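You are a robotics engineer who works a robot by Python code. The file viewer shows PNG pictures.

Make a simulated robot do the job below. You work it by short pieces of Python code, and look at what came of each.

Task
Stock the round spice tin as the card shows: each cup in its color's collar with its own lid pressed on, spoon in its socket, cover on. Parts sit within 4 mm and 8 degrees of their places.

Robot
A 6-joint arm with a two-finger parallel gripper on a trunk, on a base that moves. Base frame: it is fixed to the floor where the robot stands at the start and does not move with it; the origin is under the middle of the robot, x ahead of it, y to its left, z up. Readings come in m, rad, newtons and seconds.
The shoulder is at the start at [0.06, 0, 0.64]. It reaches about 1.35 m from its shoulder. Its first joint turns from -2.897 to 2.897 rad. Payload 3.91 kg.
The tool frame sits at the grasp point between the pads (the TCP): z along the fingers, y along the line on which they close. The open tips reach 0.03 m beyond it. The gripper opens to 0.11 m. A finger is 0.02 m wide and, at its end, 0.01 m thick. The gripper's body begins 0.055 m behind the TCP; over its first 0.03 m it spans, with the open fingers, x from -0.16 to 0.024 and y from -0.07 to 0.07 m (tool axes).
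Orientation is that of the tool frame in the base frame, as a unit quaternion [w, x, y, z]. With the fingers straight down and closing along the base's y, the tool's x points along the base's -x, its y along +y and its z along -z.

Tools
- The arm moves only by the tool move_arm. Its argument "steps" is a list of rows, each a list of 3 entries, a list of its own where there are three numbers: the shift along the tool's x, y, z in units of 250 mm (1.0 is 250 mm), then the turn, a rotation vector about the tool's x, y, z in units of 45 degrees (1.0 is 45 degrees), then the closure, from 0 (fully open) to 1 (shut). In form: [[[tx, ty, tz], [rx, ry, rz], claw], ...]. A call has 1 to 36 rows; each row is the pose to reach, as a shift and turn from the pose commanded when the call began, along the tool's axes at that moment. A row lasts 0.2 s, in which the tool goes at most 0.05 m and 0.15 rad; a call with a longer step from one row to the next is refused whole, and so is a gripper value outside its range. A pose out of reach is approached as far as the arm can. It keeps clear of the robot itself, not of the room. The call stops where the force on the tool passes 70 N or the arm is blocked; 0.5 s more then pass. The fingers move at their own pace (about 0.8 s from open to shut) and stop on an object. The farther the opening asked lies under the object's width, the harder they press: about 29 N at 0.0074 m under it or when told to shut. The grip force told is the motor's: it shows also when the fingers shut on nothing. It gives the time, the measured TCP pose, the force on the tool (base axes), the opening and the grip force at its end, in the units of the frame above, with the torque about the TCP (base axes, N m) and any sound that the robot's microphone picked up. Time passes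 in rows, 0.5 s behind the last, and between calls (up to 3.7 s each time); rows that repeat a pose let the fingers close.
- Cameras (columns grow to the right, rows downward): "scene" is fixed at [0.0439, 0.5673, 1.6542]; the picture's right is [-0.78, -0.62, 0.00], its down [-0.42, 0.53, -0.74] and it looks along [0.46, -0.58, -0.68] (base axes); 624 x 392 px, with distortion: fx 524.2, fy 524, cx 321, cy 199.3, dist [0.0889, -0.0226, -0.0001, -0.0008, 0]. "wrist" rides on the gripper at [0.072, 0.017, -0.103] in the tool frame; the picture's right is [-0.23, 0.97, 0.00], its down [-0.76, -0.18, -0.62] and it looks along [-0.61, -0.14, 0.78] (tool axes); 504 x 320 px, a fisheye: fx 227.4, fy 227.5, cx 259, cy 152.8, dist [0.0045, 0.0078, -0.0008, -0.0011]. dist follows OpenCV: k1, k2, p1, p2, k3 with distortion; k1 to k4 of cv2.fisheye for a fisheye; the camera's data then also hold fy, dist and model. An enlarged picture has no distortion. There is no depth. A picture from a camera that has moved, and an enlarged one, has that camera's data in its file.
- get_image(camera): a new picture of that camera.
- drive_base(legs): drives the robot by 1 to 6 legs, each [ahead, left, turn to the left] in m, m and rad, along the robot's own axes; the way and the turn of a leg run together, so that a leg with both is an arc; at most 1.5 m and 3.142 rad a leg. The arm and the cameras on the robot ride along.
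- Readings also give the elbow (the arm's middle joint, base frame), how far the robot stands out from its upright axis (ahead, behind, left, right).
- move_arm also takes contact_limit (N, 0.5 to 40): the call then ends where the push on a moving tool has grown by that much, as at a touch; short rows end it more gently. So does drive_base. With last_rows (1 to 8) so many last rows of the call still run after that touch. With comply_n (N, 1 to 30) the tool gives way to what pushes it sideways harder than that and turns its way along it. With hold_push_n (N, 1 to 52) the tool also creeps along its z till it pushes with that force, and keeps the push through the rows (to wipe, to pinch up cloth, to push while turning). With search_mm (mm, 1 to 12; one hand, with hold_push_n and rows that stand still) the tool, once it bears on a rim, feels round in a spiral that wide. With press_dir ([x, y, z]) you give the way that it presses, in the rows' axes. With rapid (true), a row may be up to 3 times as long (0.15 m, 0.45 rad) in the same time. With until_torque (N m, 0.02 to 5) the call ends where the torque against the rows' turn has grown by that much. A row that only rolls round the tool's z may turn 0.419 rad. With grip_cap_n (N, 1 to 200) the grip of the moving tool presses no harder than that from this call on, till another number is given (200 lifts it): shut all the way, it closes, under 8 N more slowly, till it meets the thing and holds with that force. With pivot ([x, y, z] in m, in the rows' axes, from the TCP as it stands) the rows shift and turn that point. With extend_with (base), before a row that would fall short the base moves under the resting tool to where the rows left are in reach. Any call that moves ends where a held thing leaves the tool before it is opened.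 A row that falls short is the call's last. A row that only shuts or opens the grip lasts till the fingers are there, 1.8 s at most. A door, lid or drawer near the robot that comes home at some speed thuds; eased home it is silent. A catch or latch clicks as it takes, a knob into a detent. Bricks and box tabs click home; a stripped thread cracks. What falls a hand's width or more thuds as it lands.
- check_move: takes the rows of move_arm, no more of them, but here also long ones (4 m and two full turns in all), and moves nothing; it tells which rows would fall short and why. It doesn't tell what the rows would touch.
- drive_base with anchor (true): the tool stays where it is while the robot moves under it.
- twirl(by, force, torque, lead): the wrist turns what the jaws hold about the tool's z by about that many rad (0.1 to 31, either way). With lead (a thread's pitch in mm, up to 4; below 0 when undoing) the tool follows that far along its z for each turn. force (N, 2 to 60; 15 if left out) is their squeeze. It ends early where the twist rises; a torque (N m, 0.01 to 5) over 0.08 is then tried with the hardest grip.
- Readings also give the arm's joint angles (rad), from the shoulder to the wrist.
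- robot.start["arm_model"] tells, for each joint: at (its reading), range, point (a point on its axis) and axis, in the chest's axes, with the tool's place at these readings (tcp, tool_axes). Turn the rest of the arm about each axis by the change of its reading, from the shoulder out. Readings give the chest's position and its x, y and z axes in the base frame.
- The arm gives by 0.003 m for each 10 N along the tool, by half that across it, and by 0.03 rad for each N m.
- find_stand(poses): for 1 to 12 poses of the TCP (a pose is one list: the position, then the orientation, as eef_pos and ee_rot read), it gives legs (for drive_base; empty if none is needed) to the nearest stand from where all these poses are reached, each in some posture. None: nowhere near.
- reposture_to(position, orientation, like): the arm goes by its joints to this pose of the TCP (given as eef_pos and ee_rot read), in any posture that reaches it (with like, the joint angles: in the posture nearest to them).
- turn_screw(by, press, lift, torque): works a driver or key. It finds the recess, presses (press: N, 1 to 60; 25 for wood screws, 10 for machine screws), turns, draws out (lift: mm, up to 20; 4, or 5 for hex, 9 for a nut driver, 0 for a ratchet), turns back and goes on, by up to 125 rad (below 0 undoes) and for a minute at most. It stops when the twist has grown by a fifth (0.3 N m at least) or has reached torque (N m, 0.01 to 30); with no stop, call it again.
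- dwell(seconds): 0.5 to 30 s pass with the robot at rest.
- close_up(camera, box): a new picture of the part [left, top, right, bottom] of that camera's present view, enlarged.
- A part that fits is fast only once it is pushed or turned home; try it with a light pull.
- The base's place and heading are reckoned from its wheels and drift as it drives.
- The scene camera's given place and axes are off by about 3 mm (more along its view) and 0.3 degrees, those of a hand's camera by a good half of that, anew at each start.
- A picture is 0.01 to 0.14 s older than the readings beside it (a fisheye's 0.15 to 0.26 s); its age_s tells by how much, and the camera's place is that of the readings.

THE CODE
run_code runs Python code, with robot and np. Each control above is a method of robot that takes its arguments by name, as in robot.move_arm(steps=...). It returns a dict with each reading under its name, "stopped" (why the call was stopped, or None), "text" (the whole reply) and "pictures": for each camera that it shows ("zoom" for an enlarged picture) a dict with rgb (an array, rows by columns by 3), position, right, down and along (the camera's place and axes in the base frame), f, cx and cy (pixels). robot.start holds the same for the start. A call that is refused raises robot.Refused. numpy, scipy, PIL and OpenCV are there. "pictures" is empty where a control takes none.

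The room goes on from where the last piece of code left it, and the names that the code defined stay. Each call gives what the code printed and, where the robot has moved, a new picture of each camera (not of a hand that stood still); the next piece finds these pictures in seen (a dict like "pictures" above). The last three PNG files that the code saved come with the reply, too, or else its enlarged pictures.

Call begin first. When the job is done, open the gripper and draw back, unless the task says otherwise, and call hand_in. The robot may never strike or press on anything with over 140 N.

Request:
begin()

```text
The code runs in /workdir/runs/start0.
time_s: 0.0
eef_pos: [0.3049, -0.3735, 1.1574]
ee_rot: [0.0, 0.001, 1.0, 0.0]
force: [-0.5, -0.6, -0.2]
wrist_torque: [0.03, -0.01, 0.04]
grip_width: 0.1098
grip_force: 0.1
joint angles: [0.993, -0.227, 0.0, 1.634, 0.0, 1.735, -0.993]
elbow: [0.012, 0.0722, 1.2293]
robot x, y, heading: [-0.0015, 0.0015, -0.002]
stands out: [0.467, 0.305, 0.305, 0.443]
chest position: [0.0611, -0.0004, 0.6395]
chest axes: [[1.0, 0.0, -0.0015], [0.0, 1.0, 0.0008], [0.0015, -0.0008, 1.0]]
at 0 s; pictures: scene, wrist
```

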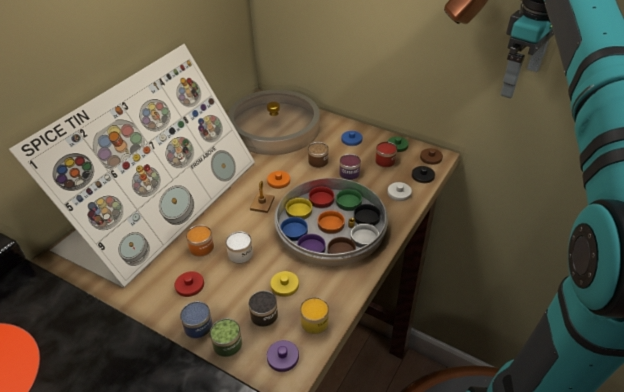

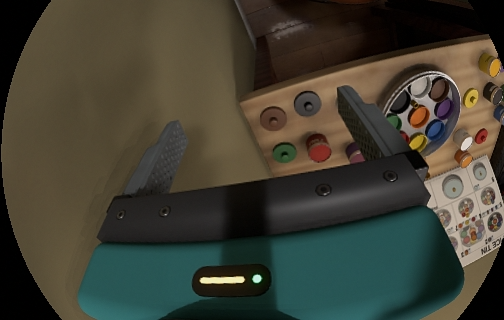

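```python
import numpy as np, cv2
from PIL import Image
print(robot.start.keys())
for k,v in robot.start.items():
    if k not in('pictures',): print(k, v)
for c,p in robot.start['pictures'].items():
    print(c,{k:(v if k!='rgb' else v.shape) for k,v in p.items()})
def save(name,rgb,s=1):
    im=Image.fromarray(np.ascontiguousarray(rgb))
    if s!=1: im=im.resize((int(im.width*s),int(im.height*s)),Image.LANCZOS)
    im.save(name)
r=robot.close_up(camera='scene',box=[0,35,270,290]); print(r['text']); save('a.png',r['pictures']['zoom']['rgb'])
r=robot.close_up(camera='scene',box=[220,80,470,280]); save('b.png',r['pictures']['zoom']['rgb'])
r=robot.close_up(camera='scene',box=[150,200,380,390]); save('c.png',r['pictures']['zoom']['rgb'])
print({k:(v if k!='rgb' else v.shape) for k,v in r['pictures']['zoom'].items()})
```

```text
dict_keys(['stopped', 'text', 'time_s', 'eef_pos', 'ee_rot', 'force', 'wrist_torque', 'grip_width', 'grip_force', 'joint angles', 'elbow', 'robot x, y, heading', 'stands out', 'chest position', 'chest axes', 'pictures', 'arm_model'])
stopped None
text time_s: 0.0
eef_pos: [0.3049, -0.3735, 1.1574]
ee_rot: [0.0, 0.001, 1.0, 0.0]
force: [-0.5, -0.6, -0.2]
wrist_torque: [0.03, -0.01, 0.04]
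grip_width: 0.1098
grip_force: 0.1
joint angles: [0.993, -0.227, 0.0, 1.634, 0.0, 1.735, -0.993]
elbow: [0.012, 0.0722, 1.2293]
robot x, y, heading: [-0.0015, 0.0015, -0.002]
stands out: [0.467, 0.305, 0.305, 0.443]
chest position: [0.0611, -0.0004, 0.6395]
chest axes: [[1.0, 0.0, -0.0015], [0.0, 1.0, 0.0008], [0.0015, -0.0008, 1.0]]
time_s 0.0
eef_pos [0.3049, -0.3735, 1.1574]
ee_rot [0.0, 0.001, 1.0, 0.0]
force [-0.5, -0.6, -0.2]
wrist_torque [0.03, -0.01, 0.04]
grip_width 0.1098
grip_force 0.1
joint angles [0.993, -0.227, 0.0, 1.634, 0.0, 1.735, -0.993]
elbow [0.012, 0.0722, 1.2293]
robot x, y, heading [-0.0015, 0.0015, -0.002]
stands out [0.467, 0.305, 0.305, 0.443]
chest position [0.0611, -0.0004, 0.6395]
chest axes [[1.0, 0.0, -0.0015], [0.0, 1.0, 0.0008], [0.0015, -0.0008, 1.0]]
arm_model {'at': [0.99292, -0.22672, 0.0, 1.63293, 0.00035, 1.73433, -0.99274], 'range': [[-2.86234, 2.86234], [-1.46608, 2.05949], [0.0, 0.0], [0.03491, 2.56563], [-2.86234, 2.86234], [-2.00713, 2.00713], [-3.00197, 3.00197]], 'point': [[-0.0007, 0.0004, -0.1494], [-0.0009, 0.0005, 0.0006], [-0.023, 0.0341, 0.1738], [-0.05, 0.0748, 0.5885], [0.0402, -0.0635, 0.663], [0.2406, -0.3709, 0.7245], [0.2407, -0.371, 0.6545]], 'axis': [[0.0015, -0.0008, -1.0], [0.8376, 0.5462, 0.0008], [0.0, 0.0, 0.0], [0.8376, 0.5462, 0.0008], [0.5386, -0.8262, 0.1652], [0.8376, 0.5463, 0.0011], [0.0023, -0.0015, -1.0]], 'slides': [False, False, False, False, False, False, False], 'tcp': [0.241, -0.3712, 0.5195], 'tool_axes': [[-1.0, 0.0002, -0.0023], [0.0002, 1.0, -0.0015], [0.0023, -0.0015, -1.0]]}
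scene {'position': array([0.0439, 0.5673, 1.6542]), 'right': array([-0.7845, -0.6201,  0.    ]), 'down': array([-0.4197,  0.531 , -0.7361]), 'along': array([ 0.4564, -0.5775, -0.6769]), 'f': 524.2, 'cx': 321.0, 'cy': 199.3, 'fy': 524.0, 'dist': array([ 0.0889, -0.0226, -0.0001, -0.0008,  0.    ]), 'model': 'radial', 'age_s': 0.066, 'rgb': (392, 624, 3)}
wrist {'position': array([ 0.2313, -0.3572,  1.2598]), 'right': array([2.274e-01, 9.738e-01, 9.000e-04]), 'down': array([ 0.7624, -0.1787,  0.622 ]), 'along': array([ 0.6059, -0.1408, -0.783 ]), 'f': 227.4, 'cx': 259.0, 'cy': 152.8, 'fy': 227.5, 'dist': array([ 0.0045,  0.0078, -0.0008, -0.0011]), 'model': 'fisheye', 'age_s': 0.22, 'rgb': (320, 504, 3)}
1.53 times; it has an f, cx and cy of its own
{'position': array([0.0439, 0.5673, 1.6542]), 'right': array([-0.7845, -0.6201,  0.    ]), 'down': array([-0.4197,  0.531 , -0.7361]), 'along': array([ 0.4564, -0.5775, -0.6769]), 'f': 1084.3, 'cx': 426.0, 'cy': -1.6, 'age_s': 0.066, 'rgb': (388, 624, 3)}
at 0 s; pictures: a.png, b.png, c.png
```

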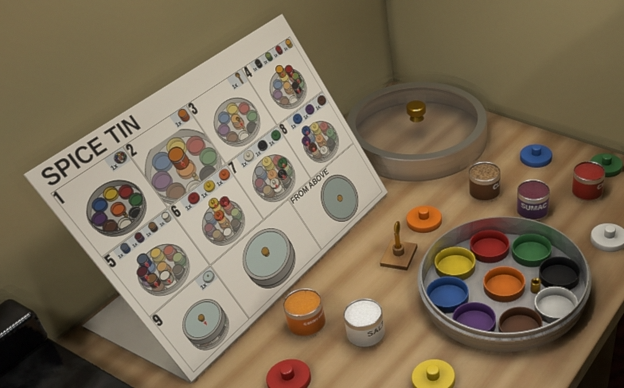

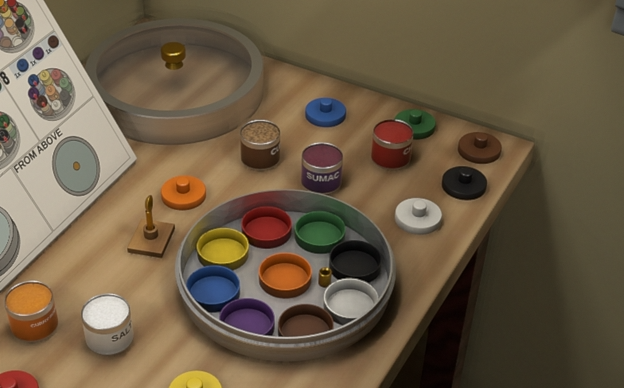

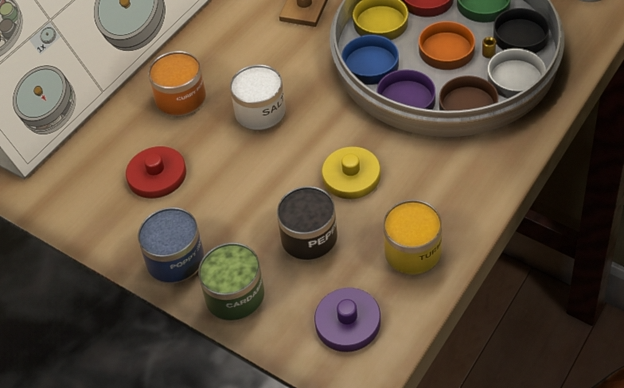

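```python
r=robot.close_up(camera='scene',box=[30,120,134,190]); print(r['text']); save('a.png',r['pictures']['zoom']['rgb'],2)
r=robot.close_up(camera='scene',box=[115,55,230,150]); save('b.png',r['pictures']['zoom']['rgb'],2)
r=robot.close_up(camera='scene',box=[70,130,210,235]); save('c.png',r['pictures']['zoom']['rgb'],2)
```

```text
5.61 times; it has an f, cx and cy of its own
at 0 s; pictures: a.png, b.png, c.png
```

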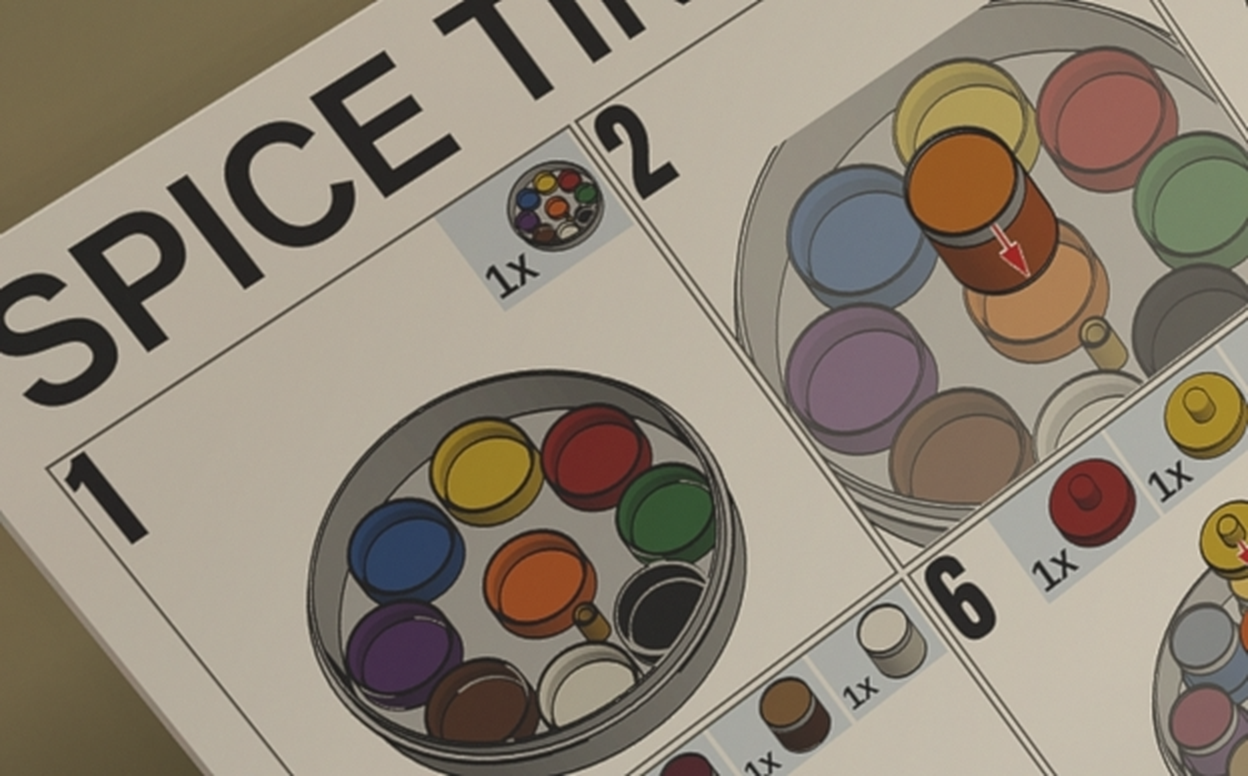

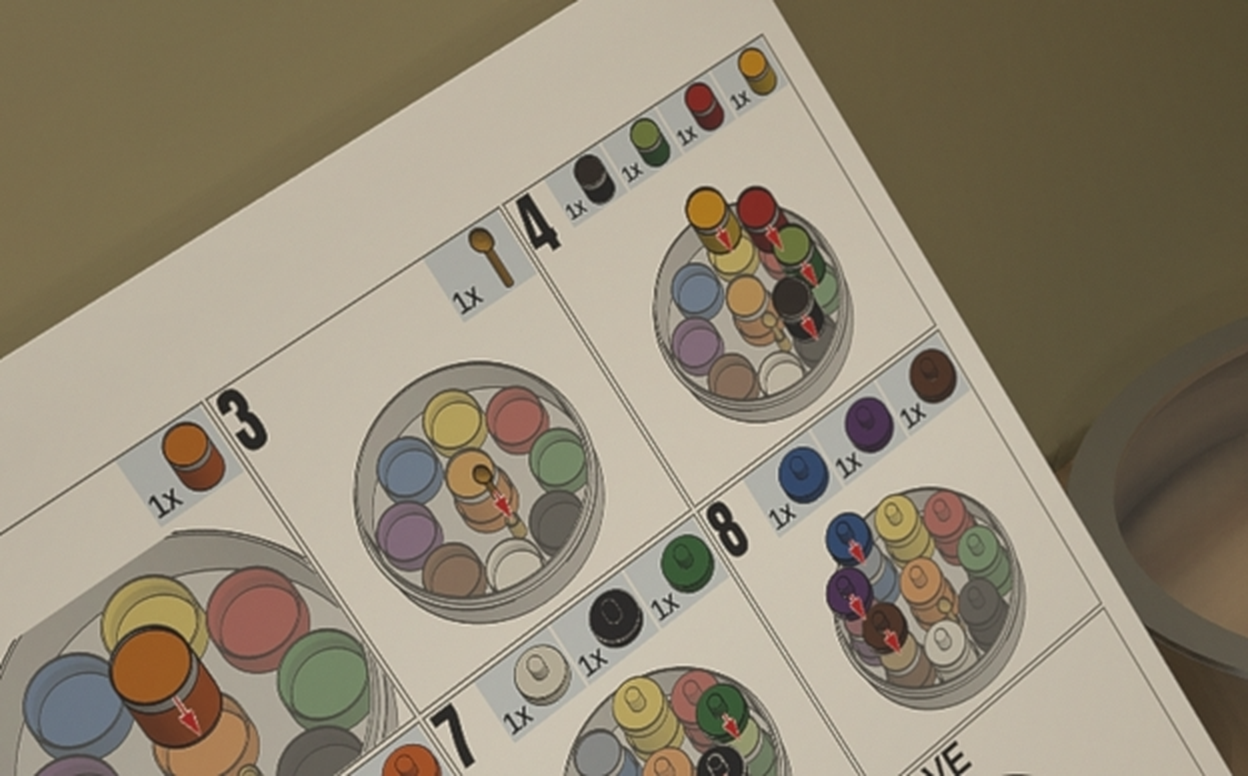

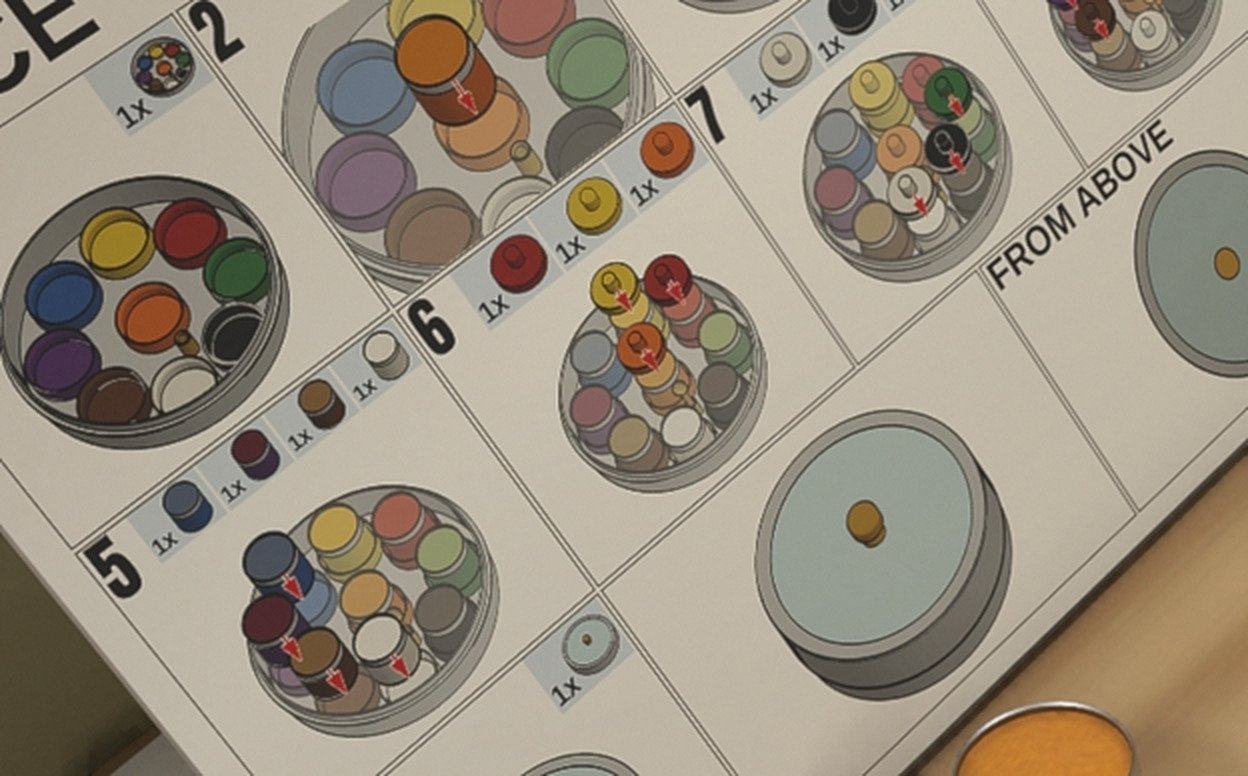

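```python
r=robot.close_up(camera='scene',box=[130,92,180,136]); print(r['text']); save('a.png',r['pictures']['zoom']['rgb'],2)
r=robot.close_up(camera='scene',box=[230,165,310,220]); save('b.png',r['pictures']['zoom']['rgb'],2)
r=robot.close_up(camera='scene',box=[270,175,394,270]); save('c.png',r['pictures']['zoom']['rgb'],2)
```

```text
8.88 times; it has an f, cx and cy of its own
at 0 s; pictures: a.png, b.png, c.png
```

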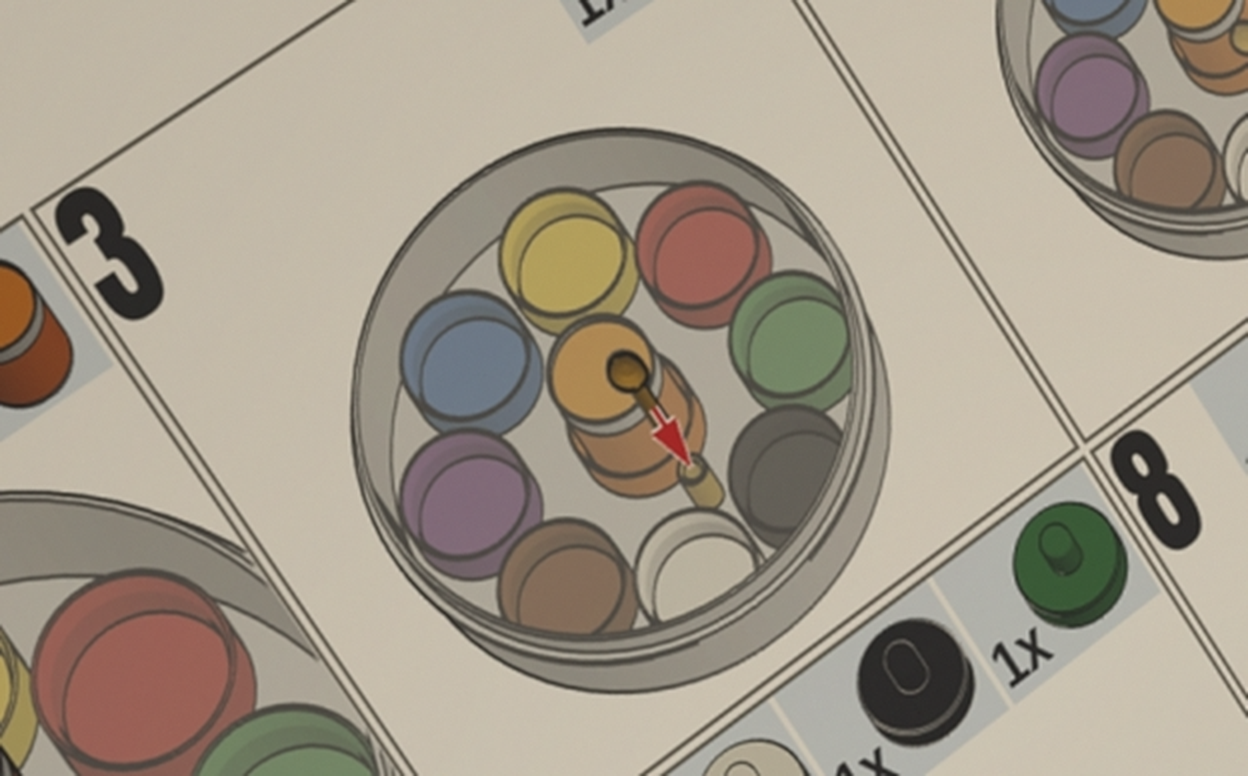

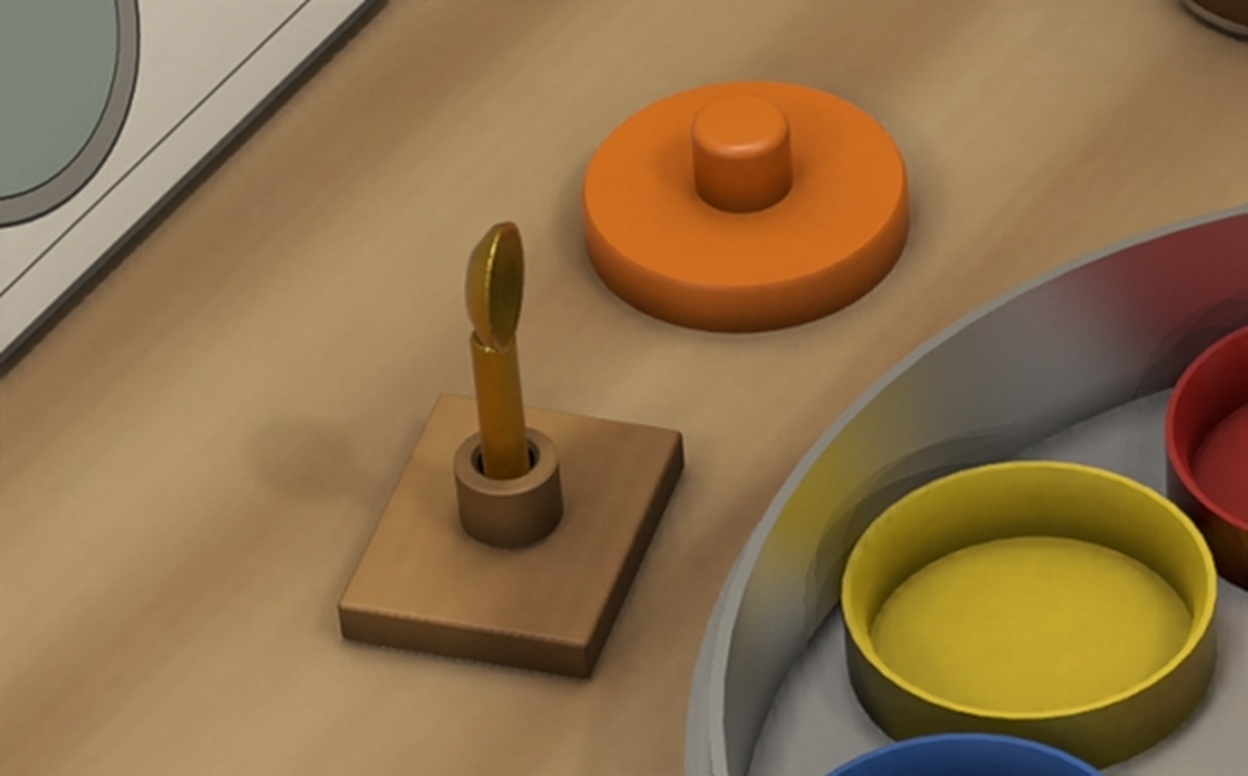

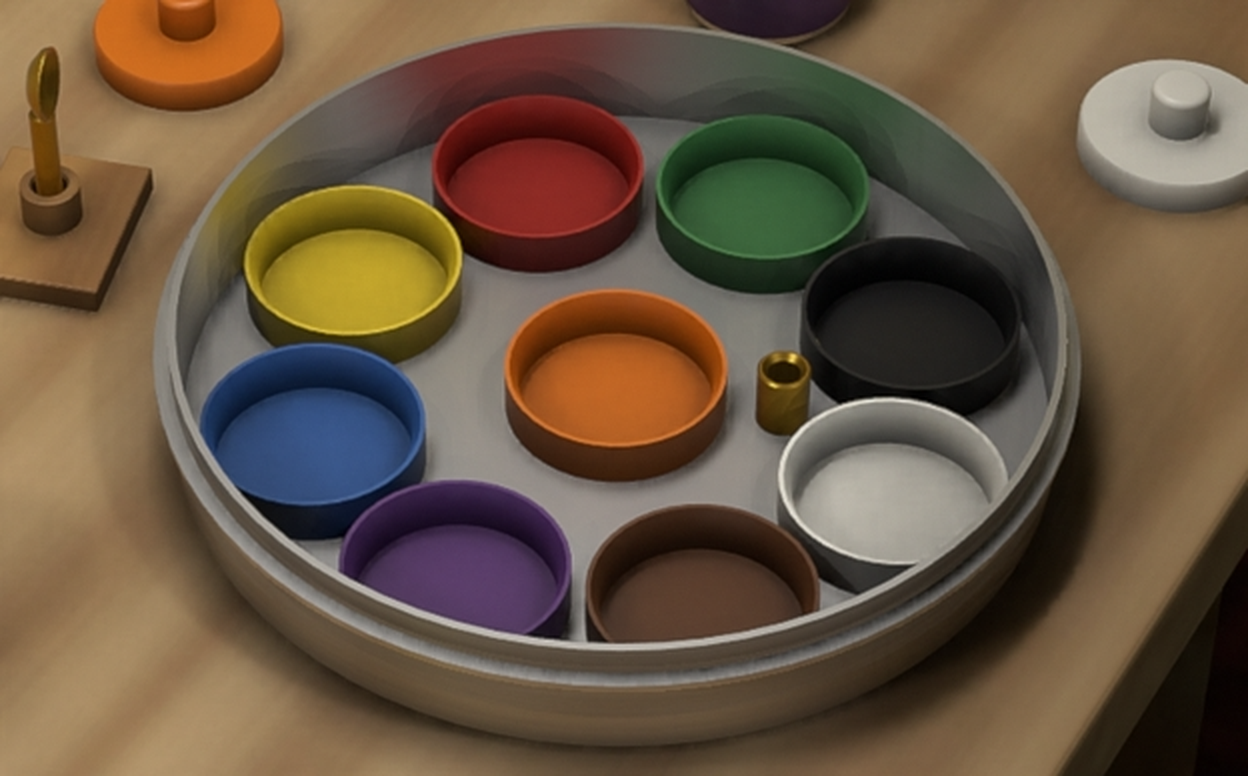

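```python
from scipy.spatial.transform import Rotation as Rot
from scipy.optimize import least_squares
np.set_printoptions(precision=4,suppress=True,linewidth=160)
def camR(p):
    M=np.array([p['right'],p['down'],p['along']],float)
    U,_,Vt=np.linalg.svd(M); return U@Vt
def proj(p,X):
    X=np.atleast_2d(X); c=(X-p['position'])@camR(p).T
    m=p.get('model'); fy=p.get('fy',p['f'])
    if m=='fisheye':
        r=np.hypot(c[:,0],c[:,1]); th=np.arctan2(r,c[:,2]); k=p['dist']
        td=th*(1+k[0]*th**2+k[1]*th**4+k[2]*th**6+k[3]*th**8)
        x=c[:,0]/np.maximum(r,1e-12)*td; y=c[:,1]/np.maximum(r,1e-12)*td
    else:
        x=c[:,0]/c[:,2]; y=c[:,1]/c[:,2]
        if m=='radial':
            k1,k2,p1,p2,k3=p['dist']; r2=x*x+y*y; s=1+k1*r2+k2*r2**2+k3*r2**3
            x,y=x*s+2*p1*x*y+p2*(r2+2*x*x), y*s+p1*(r2+2*y*y)+2*p2*x*y
    return np.c_[p['f']*x+p['cx'],fy*y+p['cy']]
def ray(p,uv):
    uv=np.atleast_2d(np.array(uv,float)); m=p.get('model'); fy=p.get('fy',p['f'])
    x=(uv[:,0]-p['cx'])/p['f']; y=(uv[:,1]-p['cy'])/fy
    if m=='fisheye':
        td=np.hypot(x,y); th=td.copy(); k=p['dist']
        for _ in range(20): th=td/(1+k[0]*th**2+k[1]*th**4+k[2]*th**6+k[3]*th**8)
        d=np.c_[x/np.maximum(td,1e-12)*np.sin(th),y/np.maximum(td,1e-12)*np.sin(th),np.cos(th)]
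    else:
        if m=='radial':
            K=np.array([[p['f'],0,p['cx']],[0,fy,p['cy']],[0,0,1]])
            n=cv2.undistortPoints(uv.reshape(-1,1,2),K,np.array(p['dist'],float)).reshape(-1,2); x,y=n[:,0],n[:,1]
        d=np.c_[x,y,np.ones(len(x))]
    d=d@camR(p); return d/np.linalg.norm(d,axis=1,keepdims=True)
def onz(p,uv,z):
    d=ray(p,uv); t=(z-p['position'][2])/d[:,2]; return (p['position']+d*t[:,None]).squeeze()
def tri(obs):
    A=np.zeros((3,3)); b=np.zeros(3)
    for p,uv in obs:
        d=ray(p,uv)[0]; M=np.eye(3)-np.outer(d,d); A+=M; b+=M@p['position']
    X=np.linalg.solve(A,b)
    res=[np.linalg.norm(np.cross(X-p['position'],ray(p,uv)[0])) for p,uv in obs]
    return X,np.array(res)
S0=robot.start['pictures']['scene']; W0=robot.start['pictures']['wrist']
for n,a,b in [('brown',(431,153),(273,117)),('black',(423,171),(307,103)),('green',(399,141),(284,152)),('yellowlid',(285,280),(473,98)),('orange collar',(331,220),(421,116))]:
    print(n,tri([(S0,a),(W0,b)]))
```

```text
brown (array([ 0.4523, -0.3797,  0.882 ]), array([0.0063, 0.0063]))
black (array([ 0.4349, -0.3112,  0.8812]), array([0.0048, 0.0048]))
green (array([ 0.5397, -0.3735,  0.8821]), array([0.0048, 0.0048]))
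yellowlid (array([0.478 , 0.1245, 0.8821]), array([0.0014, 0.0014]))
orange collar (array([ 0.504 , -0.0504,  0.8856]), array([0.0021, 0.0021]))
at 0 s; pictures: none, as the robot has not moved
```

```python
def ortho(p,z,x0,x1,y0,y1,res,grid=None):
    # picture: up = +x, left = +y
    xs=np.arange(x1,x0,-res); ys=np.arange(y1,y0,-res)
    Y,X=np.meshgrid(ys,xs)
    P=np.c_[X.ravel(),Y.ravel(),np.full(X.size,z)]
    uv=proj(p,P).astype(np.float32)
    im=cv2.remap(np.ascontiguousarray(p['rgb']),uv[:,0].reshape(X.shape),uv[:,1].reshape(X.shape),cv2.INTER_CUBIC)
    if grid:
        for x in np.arange(np.ceil(x0/grid)*grid,x1,grid):
            v=int(round((x1-x)/res)); cv2.line(im,(0,v),(im.shape[1],v),(0,255,255),1); cv2.putText(im,'%.3f'%x,(2,v-2),0,0.4,(0,255,255),1)
        for y in np.arange(np.ceil(y0/grid)*grid,y1,grid):
            u=int(round((y1-y)/res)); cv2.line(im,(u,0),(u,im.shape[0]),(0,255,255),1); cv2.putText(im,'%.3f'%y,(u+2,12),0,0.4,(0,255,255),1)
    return im
save('a.png',ortho(S0,0.87,0.3,1.0,-0.55,0.45,0.001,0.1))
# card corners
for uv in [(124,286),(255,161)]: print(onz(S0,uv,0.87))
def q2R(q): return Rot.from_quat([q[1],q[2],q[3],q[0]]).as_matrix()
def R2q(R):
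    q=Rot.from_matrix(R).as_quat(); return [q[3],q[0],q[1],q[2]]
R0=np.diag([-1.,1,-1])
def Rdown(yaw): return Rot.from_euler('z',yaw,degrees=True).as_matrix()@R0
r=robot.check_move(steps=[[[0,0,0.1],[0,0,0],0]]); print(r['text'])
```

```text
[0.7115 0.3102 0.87  ]
[ 0.7808 -0.1101  0.87  ]
every row is in reach
at 0 s; pictures: scene, wrist, a.png
```

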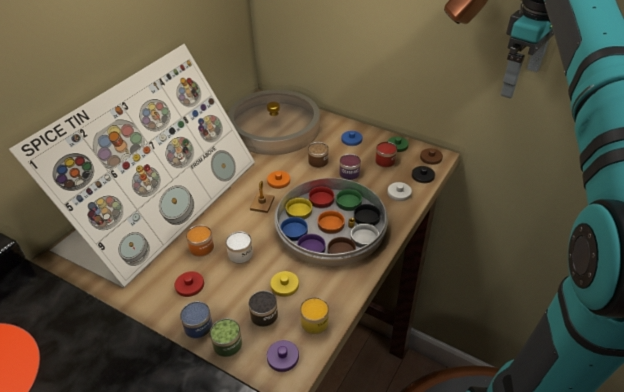

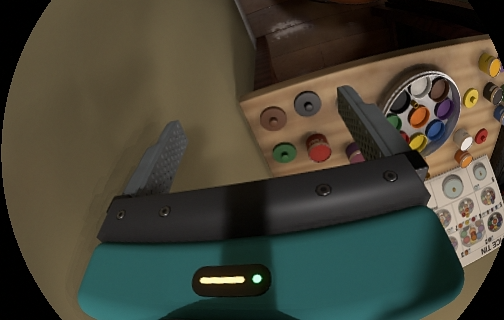

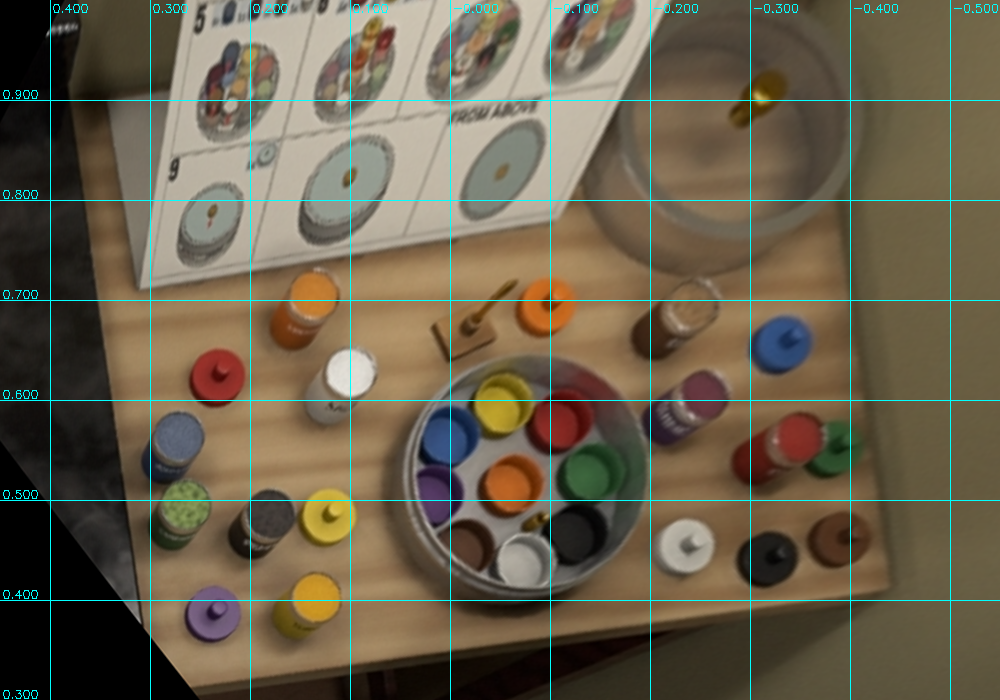

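```python
r=robot.close_up(camera='scene',box=[420,0,624,130]); save('a.png',r['pictures']['zoom']['rgb'],2)
r=robot.close_up(camera='scene',box=[215,70,345,160]); save('b.png',r['pictures']['zoom']['rgb'],2)
print(proj(S0,[[0.3049,-0.3735,1.1574],[0.3049+0.16,-0.3735,1.1574+0.055],[0.3049+0.16,-0.3735,1.1574+0.085],[0.2313,-0.3572,1.2598]]))
```

```text
[[522.9302  69.4431]
 [451.0327  18.872 ]
 [453.8664   3.3326]
 [579.5426  29.8604]]
at 0 s; pictures: a.png, b.png
```

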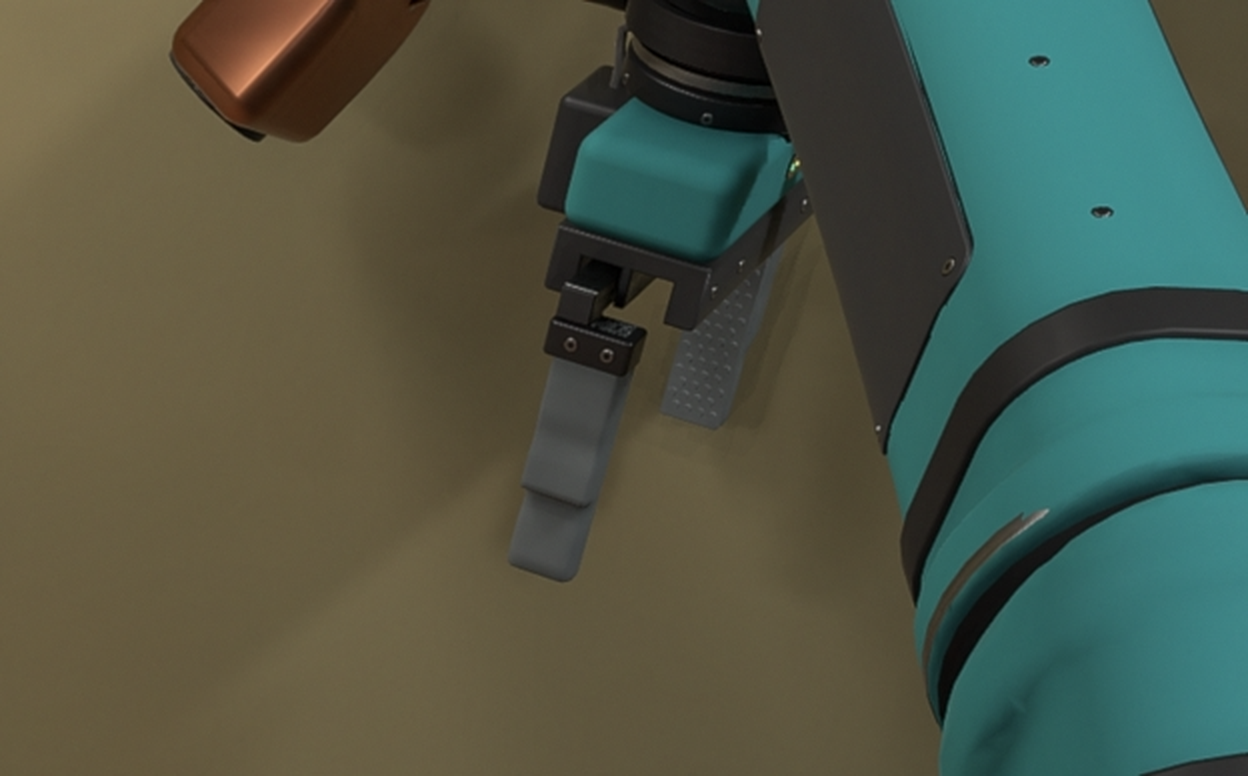

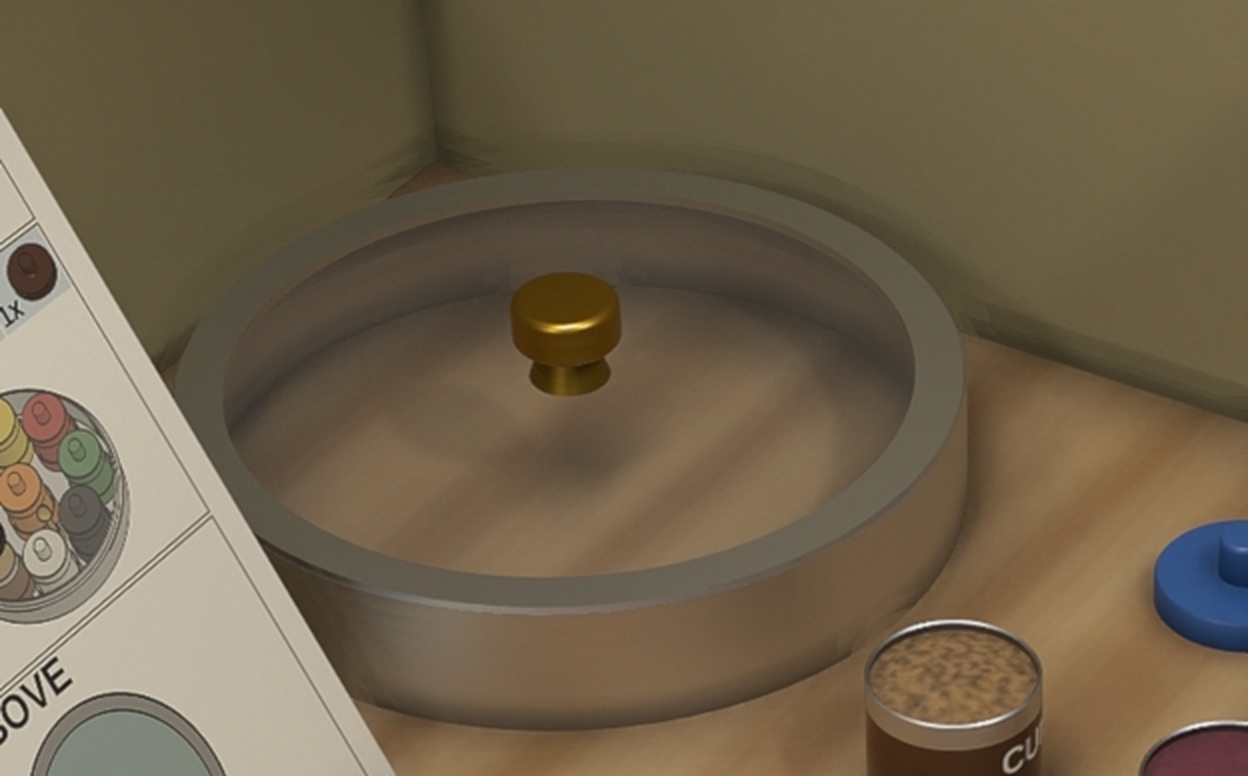

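```python
import time
ST={'r':robot.start,'g':0.0}
def pose():
    r=ST['r']; return np.array(r['eef_pos'],float), q2R(r['ee_rot'])
def yaw_of(R): return np.degrees(np.arctan2(-R[1,0],-R[0,0]))
def tilt_of(R): return np.degrees(np.array([R[0,2],R[1,2]]))
def show(r,tag=''):
    R=q2R(r['ee_rot'])
    print(tag,'t%.1f'%r['time_s'],'p',np.array(r['eef_pos']),'yaw%.2f'%yaw_of(R),'tilt',np.round(tilt_of(R),2),'F',r['force'],'T',r['wrist_torque'],'w',r['grip_width'],'gf',r['grip_force'],'STOP:%s'%r['stopped'] if r['stopped'] else '', [ (k,r[k]) for k in r if 'sound' in k.lower() or 'heard' in k.lower()] or '')
def rows_for(way,g=None,v=0.035,w=0.12,hold=1,smooth=True):
    p0,Rr=pose(); g=ST['g'] if g is None else g
    rows=[]; pa,Ra=p0,Rr
    for pb,Rb in way:
        pb=np.array(pb,float); Rb=Ra if Rb is None else Rb
        rv=Rot.from_matrix(Ra.T@Rb).as_rotvec()
        k=max(np.linalg.norm(pb-pa)/v,np.linalg.norm(rv)/w)
        n=max(1,int(np.ceil(k*(1.5 if smooth else 1))))
        for i in range(1,n+1):
            s=i/n
            if smooth: s=3*s*s-2*s**3
            p=pa+(pb-pa)*s; R=Ra@Rot.from_rotvec(rv*s).as_matrix()
            rows.append((p,R))
        pa,Ra=pb,Rb
    rows+= [rows[-1]]*hold
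    return rows,g
def enc(rows,p0,Rr,g):
    return [[list(map(float,Rr.T@(p-p0)/0.25)),list(map(float,Rot.from_matrix(Rr.T@R).as_rotvec()/(np.pi/4))),float(g)] for p,R in rows]
def path(way,g=None,v=0.04,w=0.14,hold=1,smooth=True,quiet=False,**kw):
    rows,g=rows_for(way,g,v,w,hold,smooth)
    p0,Rr=pose()
    while rows:
        ch,rows=rows[:36],rows[36:]
        r=robot.move_arm(steps=enc(ch,p0,Rr,g),**kw); ST['r']=r; ST['g']=g
        if r['stopped']: break
        p0,Rr=ch[-1]
    if not quiet or r['stopped']: show(r)
    return r
def go(p,R=None,**kw):
    if R is not None and np.isscalar(R): R=Rdown(R)
    return path([(p,R)],**kw)
r=go([0.40,-0.03,1.10],0)
print(r['text'])
```

```text
 t4.2 p [ 0.3982 -0.029   1.1006] yaw-0.11 tilt [-0.11  0.  ] F [0.0, 1.1, -0.1] T [0.02, 0.05, 0.0] w 0.1098 gf 0.1  
time_s: 4.2
eef_pos: [0.3982, -0.029, 1.1006]
ee_rot: [-0.001, 0.001, 1.0, 0.0]
force: [0.0, 1.1, -0.1]
wrist_torque: [0.02, 0.05, 0.0]
grip_width: 0.1098
grip_force: 0.1
joint angles: [0.086, -0.421, 0.0, 1.881, 0.0, 1.682, -0.086]
elbow: [-0.1394, 0.0202, 1.2011]
joints allow a turn about the tool's z of: [2.967, -2.793]
robot x, y, heading: [-0.0015, 0.0015, -0.002]
stands out: [0.561, 0.305, 0.305, 0.305]
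chest position: [0.0608, 0.0001, 0.6395]
chest axes: [[1.0, 0.0, -0.0009], [0.0, 1.0, 0.0], [0.0009, 0.0, 1.0]]
at 4 s; pictures: scene, wrist
```

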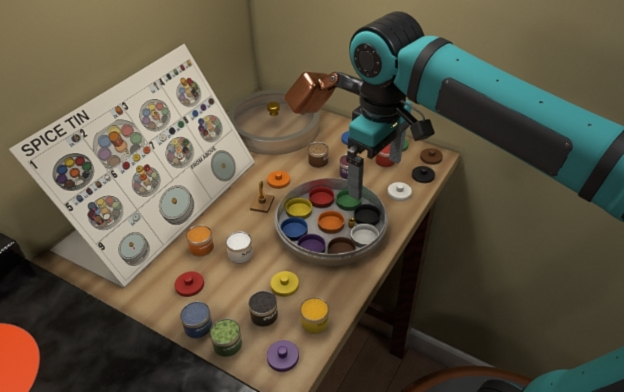

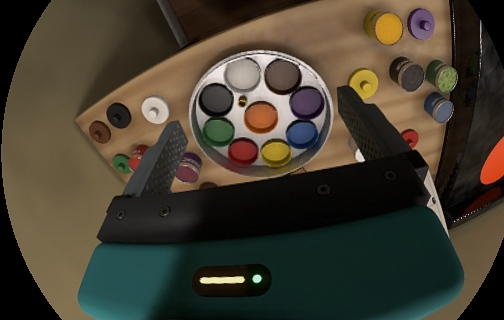

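```python
def zoom(cam,box):
    r=robot.close_up(camera=cam,box=[float(b) for b in box]); p=r['pictures']['zoom']; p['txt']=r['text']; return p
z=zoom('wrist',[180,45,340,180]); print({k:(v if k!='rgb' else v.shape) for k,v in z.items()}); save('a.png',z['rgb'],2)
z=zoom('wrist',[220,90,300,140]); print({k:(v if k!='rgb' else v.shape) for k,v in z.items()}); save('b.png',z['rgb'],2)
print({k:(v if k!='rgb' else v.shape) for k,v in seen['wrist'].items()})
```

```text
{'position': array([ 0.3252, -0.0134,  1.2044]), 'right': array([ 0.2269,  0.9739, -0.0008]), 'down': array([ 0.7631, -0.1773,  0.6216]), 'along': array([ 0.6052, -0.1416, -0.7834]), 'f': 632.9, 'cx': 248.4, 'cy': 382.0, 'age_s': 0.23, 'rgb': (504, 504, 3), 'txt': '2.78 times; it has an f, cx and cy of its own'}
{'position': array([ 0.3252, -0.0134,  1.2044]), 'right': array([ 0.2269,  0.9739, -0.0008]), 'down': array([ 0.7631, -0.1773,  0.6216]), 'along': array([ 0.6052, -0.1416, -0.7834]), 'f': 1382.5, 'cx': 245.6, 'cy': 488.6, 'age_s': 0.23, 'rgb': (504, 504, 3), 'txt': '6.08 times; it has an f, cx and cy of its own'}
{'position': array([ 0.3252, -0.0134,  1.2044]), 'right': array([ 0.2269,  0.9739, -0.0008]), 'down': array([ 0.7631, -0.1773,  0.6216]), 'along': array([ 0.6052, -0.1416, -0.7834]), 'f': 227.4, 'cx': 259.0, 'cy': 152.8, 'fy': 227.5, 'dist': array([ 0.0045,  0.0078, -0.0008, -0.0011]), 'model': 'fisheye', 'age_s': 0.23, 'rgb': (320, 504, 3)}
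at 4 s; pictures: a.png, b.png
```

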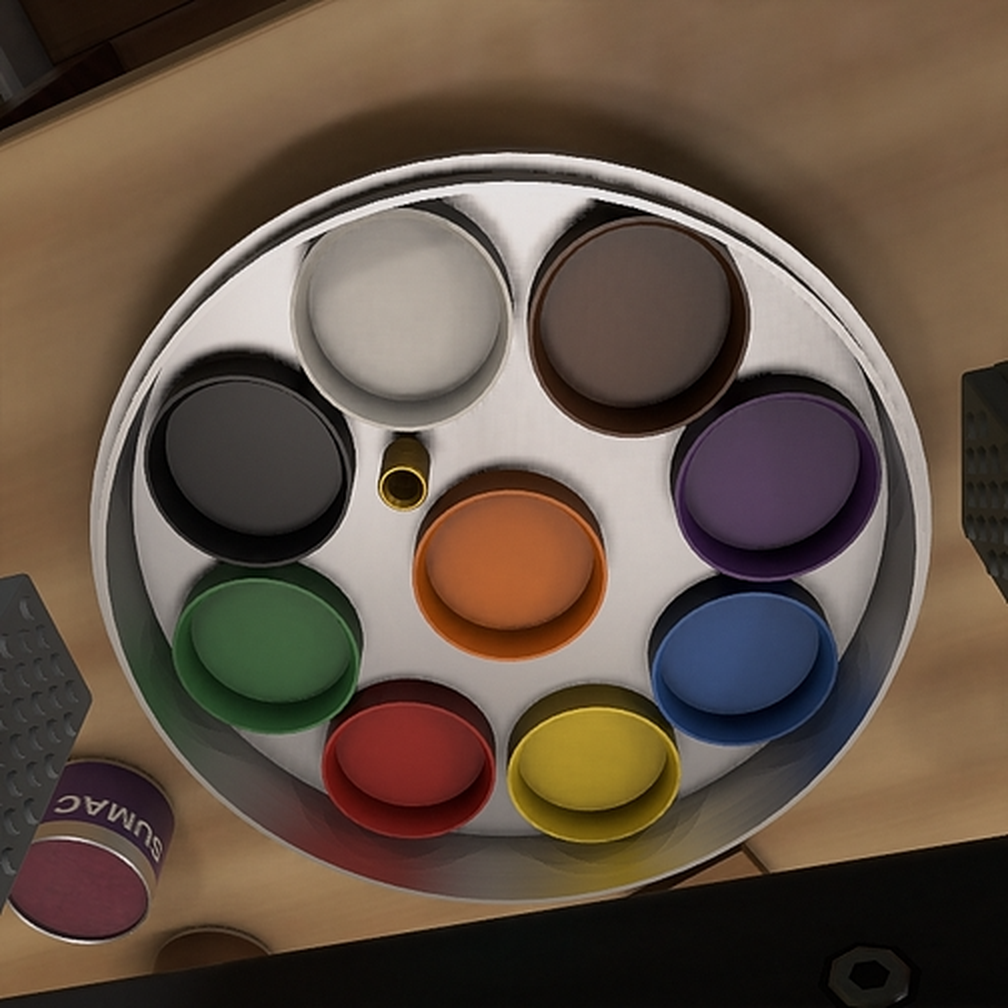

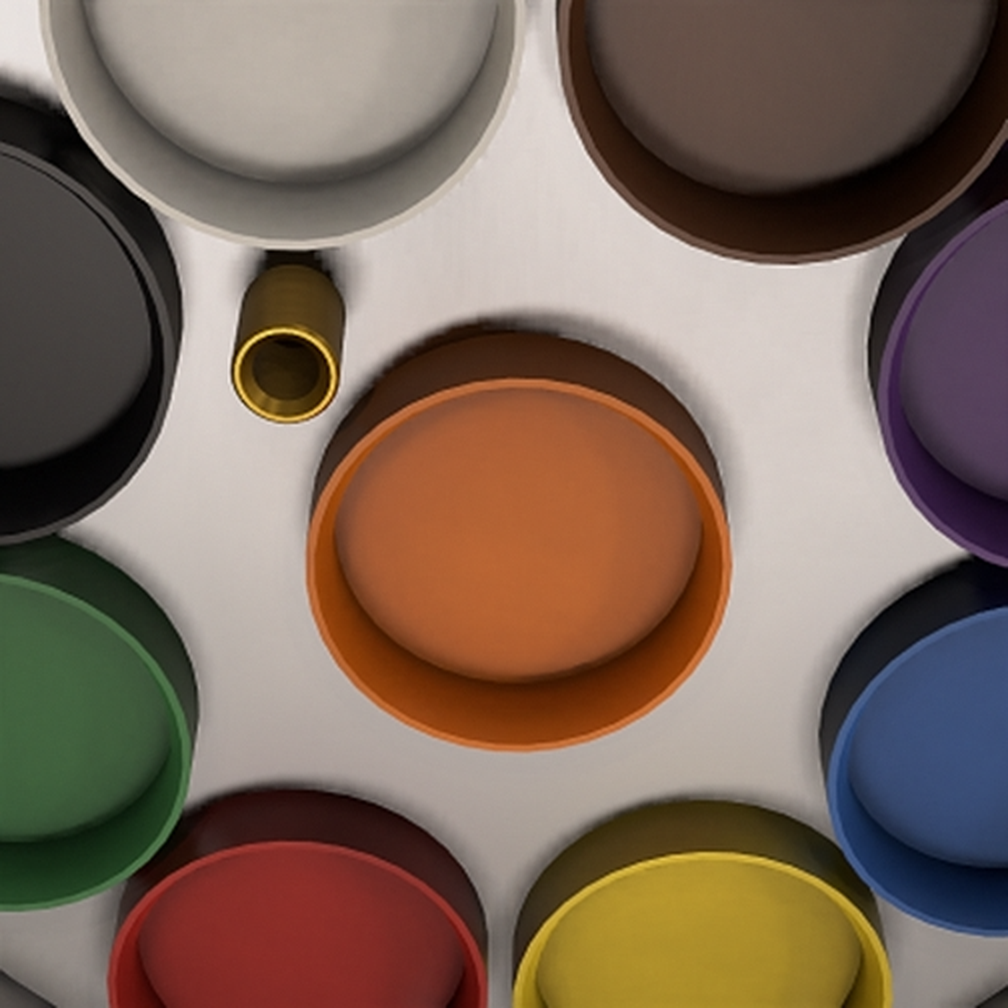

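```python
def zoom_at(cam,X,rad,base=None):
    if base is None: base=robot.get_image(camera=cam)['pictures'][cam]
    X=np.array(X,float); d=X-base['position']; d/=np.linalg.norm(d)
    a=np.cross(d,[0.3,0.2,1]); a/=np.linalg.norm(a); b=np.cross(d,a)
    t=np.linspace(0,2*np.pi,24); uv=proj(base,X+rad*(np.outer(np.cos(t),a)+np.outer(np.sin(t),b)))
    H,W=base['rgb'].shape[:2]
    lo=np.clip(uv.min(0),0,[W-4,H-4]); hi=np.clip(uv.max(0),4,[W,H])
    z=zoom(cam,[lo[0],lo[1],hi[0],hi[1]]); z['cam']=cam; z['tcp']=pose(); return z
TC=np.array([0.505,-0.05,0.885])
VIEWS=[]
def grab():
    b=robot.get_image(camera='wrist')['pictures']['wrist']
    VIEWS.append(dict(base=b,tcp=pose(),wide=zoom_at('wrist',TC,0.11,b),near=zoom_at('wrist',TC,0.05,b)))
robot.dwell(seconds=0.5); grab()
for yaw,d,zt in [(-50,0.07,1.06),(-100,0.07,1.06),(-140,0.04,1.03),(-60,0.02,0.99),(0,0.02,0.99),(60,0.02,0.99),(100,0.07,1.06),(140,0.04,1.03),(45,0.07,1.06)]:
    c=TC[:2]-d*np.array([np.cos(np.radians(yaw)),np.sin(np.radians(yaw))])
    r=go([c[0],c[1],zt],yaw,hold=3)
    if r['stopped']: break
    grab()
def sheet(ims,n=3,s=None):
    h=max(i.shape[0] for i in ims); w=max(i.shape[1] for i in ims); m=(len(ims)+n-1)//n
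    o=np.zeros((h*m,w*n,3),np.uint8)
    for k,i in enumerate(ims): o[k//n*h:k//n*h+i.shape[0],k%n*w:k%n*w+i.shape[1]]=i
    return o
save('a.png',sheet([v['wide']['rgb'] for v in VIEWS],4),0.75)
```

```text
t7.4 p [0.4591 0.0051 1.0587] yaw-49.69 tilt [-0.1   0.05] F [-1.3, 0.5, 0.7] T [0.01, 0.0, 0.02] w 0.1098 gf 0.0  
 t10.1 p [0.5178 0.0181 1.0615] yaw-99.82 tilt [-0.01 -0.16] F [-0.4, 0.4, 1.1] T [0.01, 0.01, 0.02] w 0.1098 gf 0.1  
 t12.4 p [ 0.5352 -0.0245  1.0312] yaw-140.01 tilt [0.14 0.29] F [0.5, -0.4, 0.1] T [-0.01, -0.01, 0.01] w 0.1098 gf 0.0  
 t16.3 p [ 0.4959 -0.0323  0.9887] yaw-60.16 tilt [-0.21 -0.14] F [0.7, 0.2, 0.1] T [-0.04, 0.03, 0.0] w 0.1098 gf 0.1  
 t19.3 p [ 0.4845 -0.0505  0.9894] yaw-0.34 tilt [ 0.11 -0.11] F [0.2, 0.4, -0.5] T [0.01, -0.01, 0.03] w 0.1098 gf 0.1  
 t22.4 p [ 0.4934 -0.0672  0.9907] yaw60.00 tilt [0.1  0.06] F [0.2, 0.5, -0.7] T [0.0, -0.01, 0.01] w 0.1098 gf 0.1  
 t24.7 p [ 0.5191 -0.1187  1.059 ] yaw100.30 tilt [-0.18  0.15] F [-0.2, 0.6, 0.0] T [-0.01, 0.02, 0.02] w 0.1098 gf 0.0  
 t27.1 p [ 0.5359 -0.0761  1.0302] yaw139.87 tilt [0.29 0.14] F [0.7, 0.1, -0.4] T [0.0, 0.01, -0.01] w 0.1098 gf 0.2  
 t31.4 p [ 0.4561 -0.1006  1.0611] yaw45.03 tilt [ 0.07 -0.47] F [0.2, 0.1, 0.6] T [0.0, 0.0, -0.01] w 0.1098 gf 0.1
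at 31 s; pictures: scene, wrist, a.png
```

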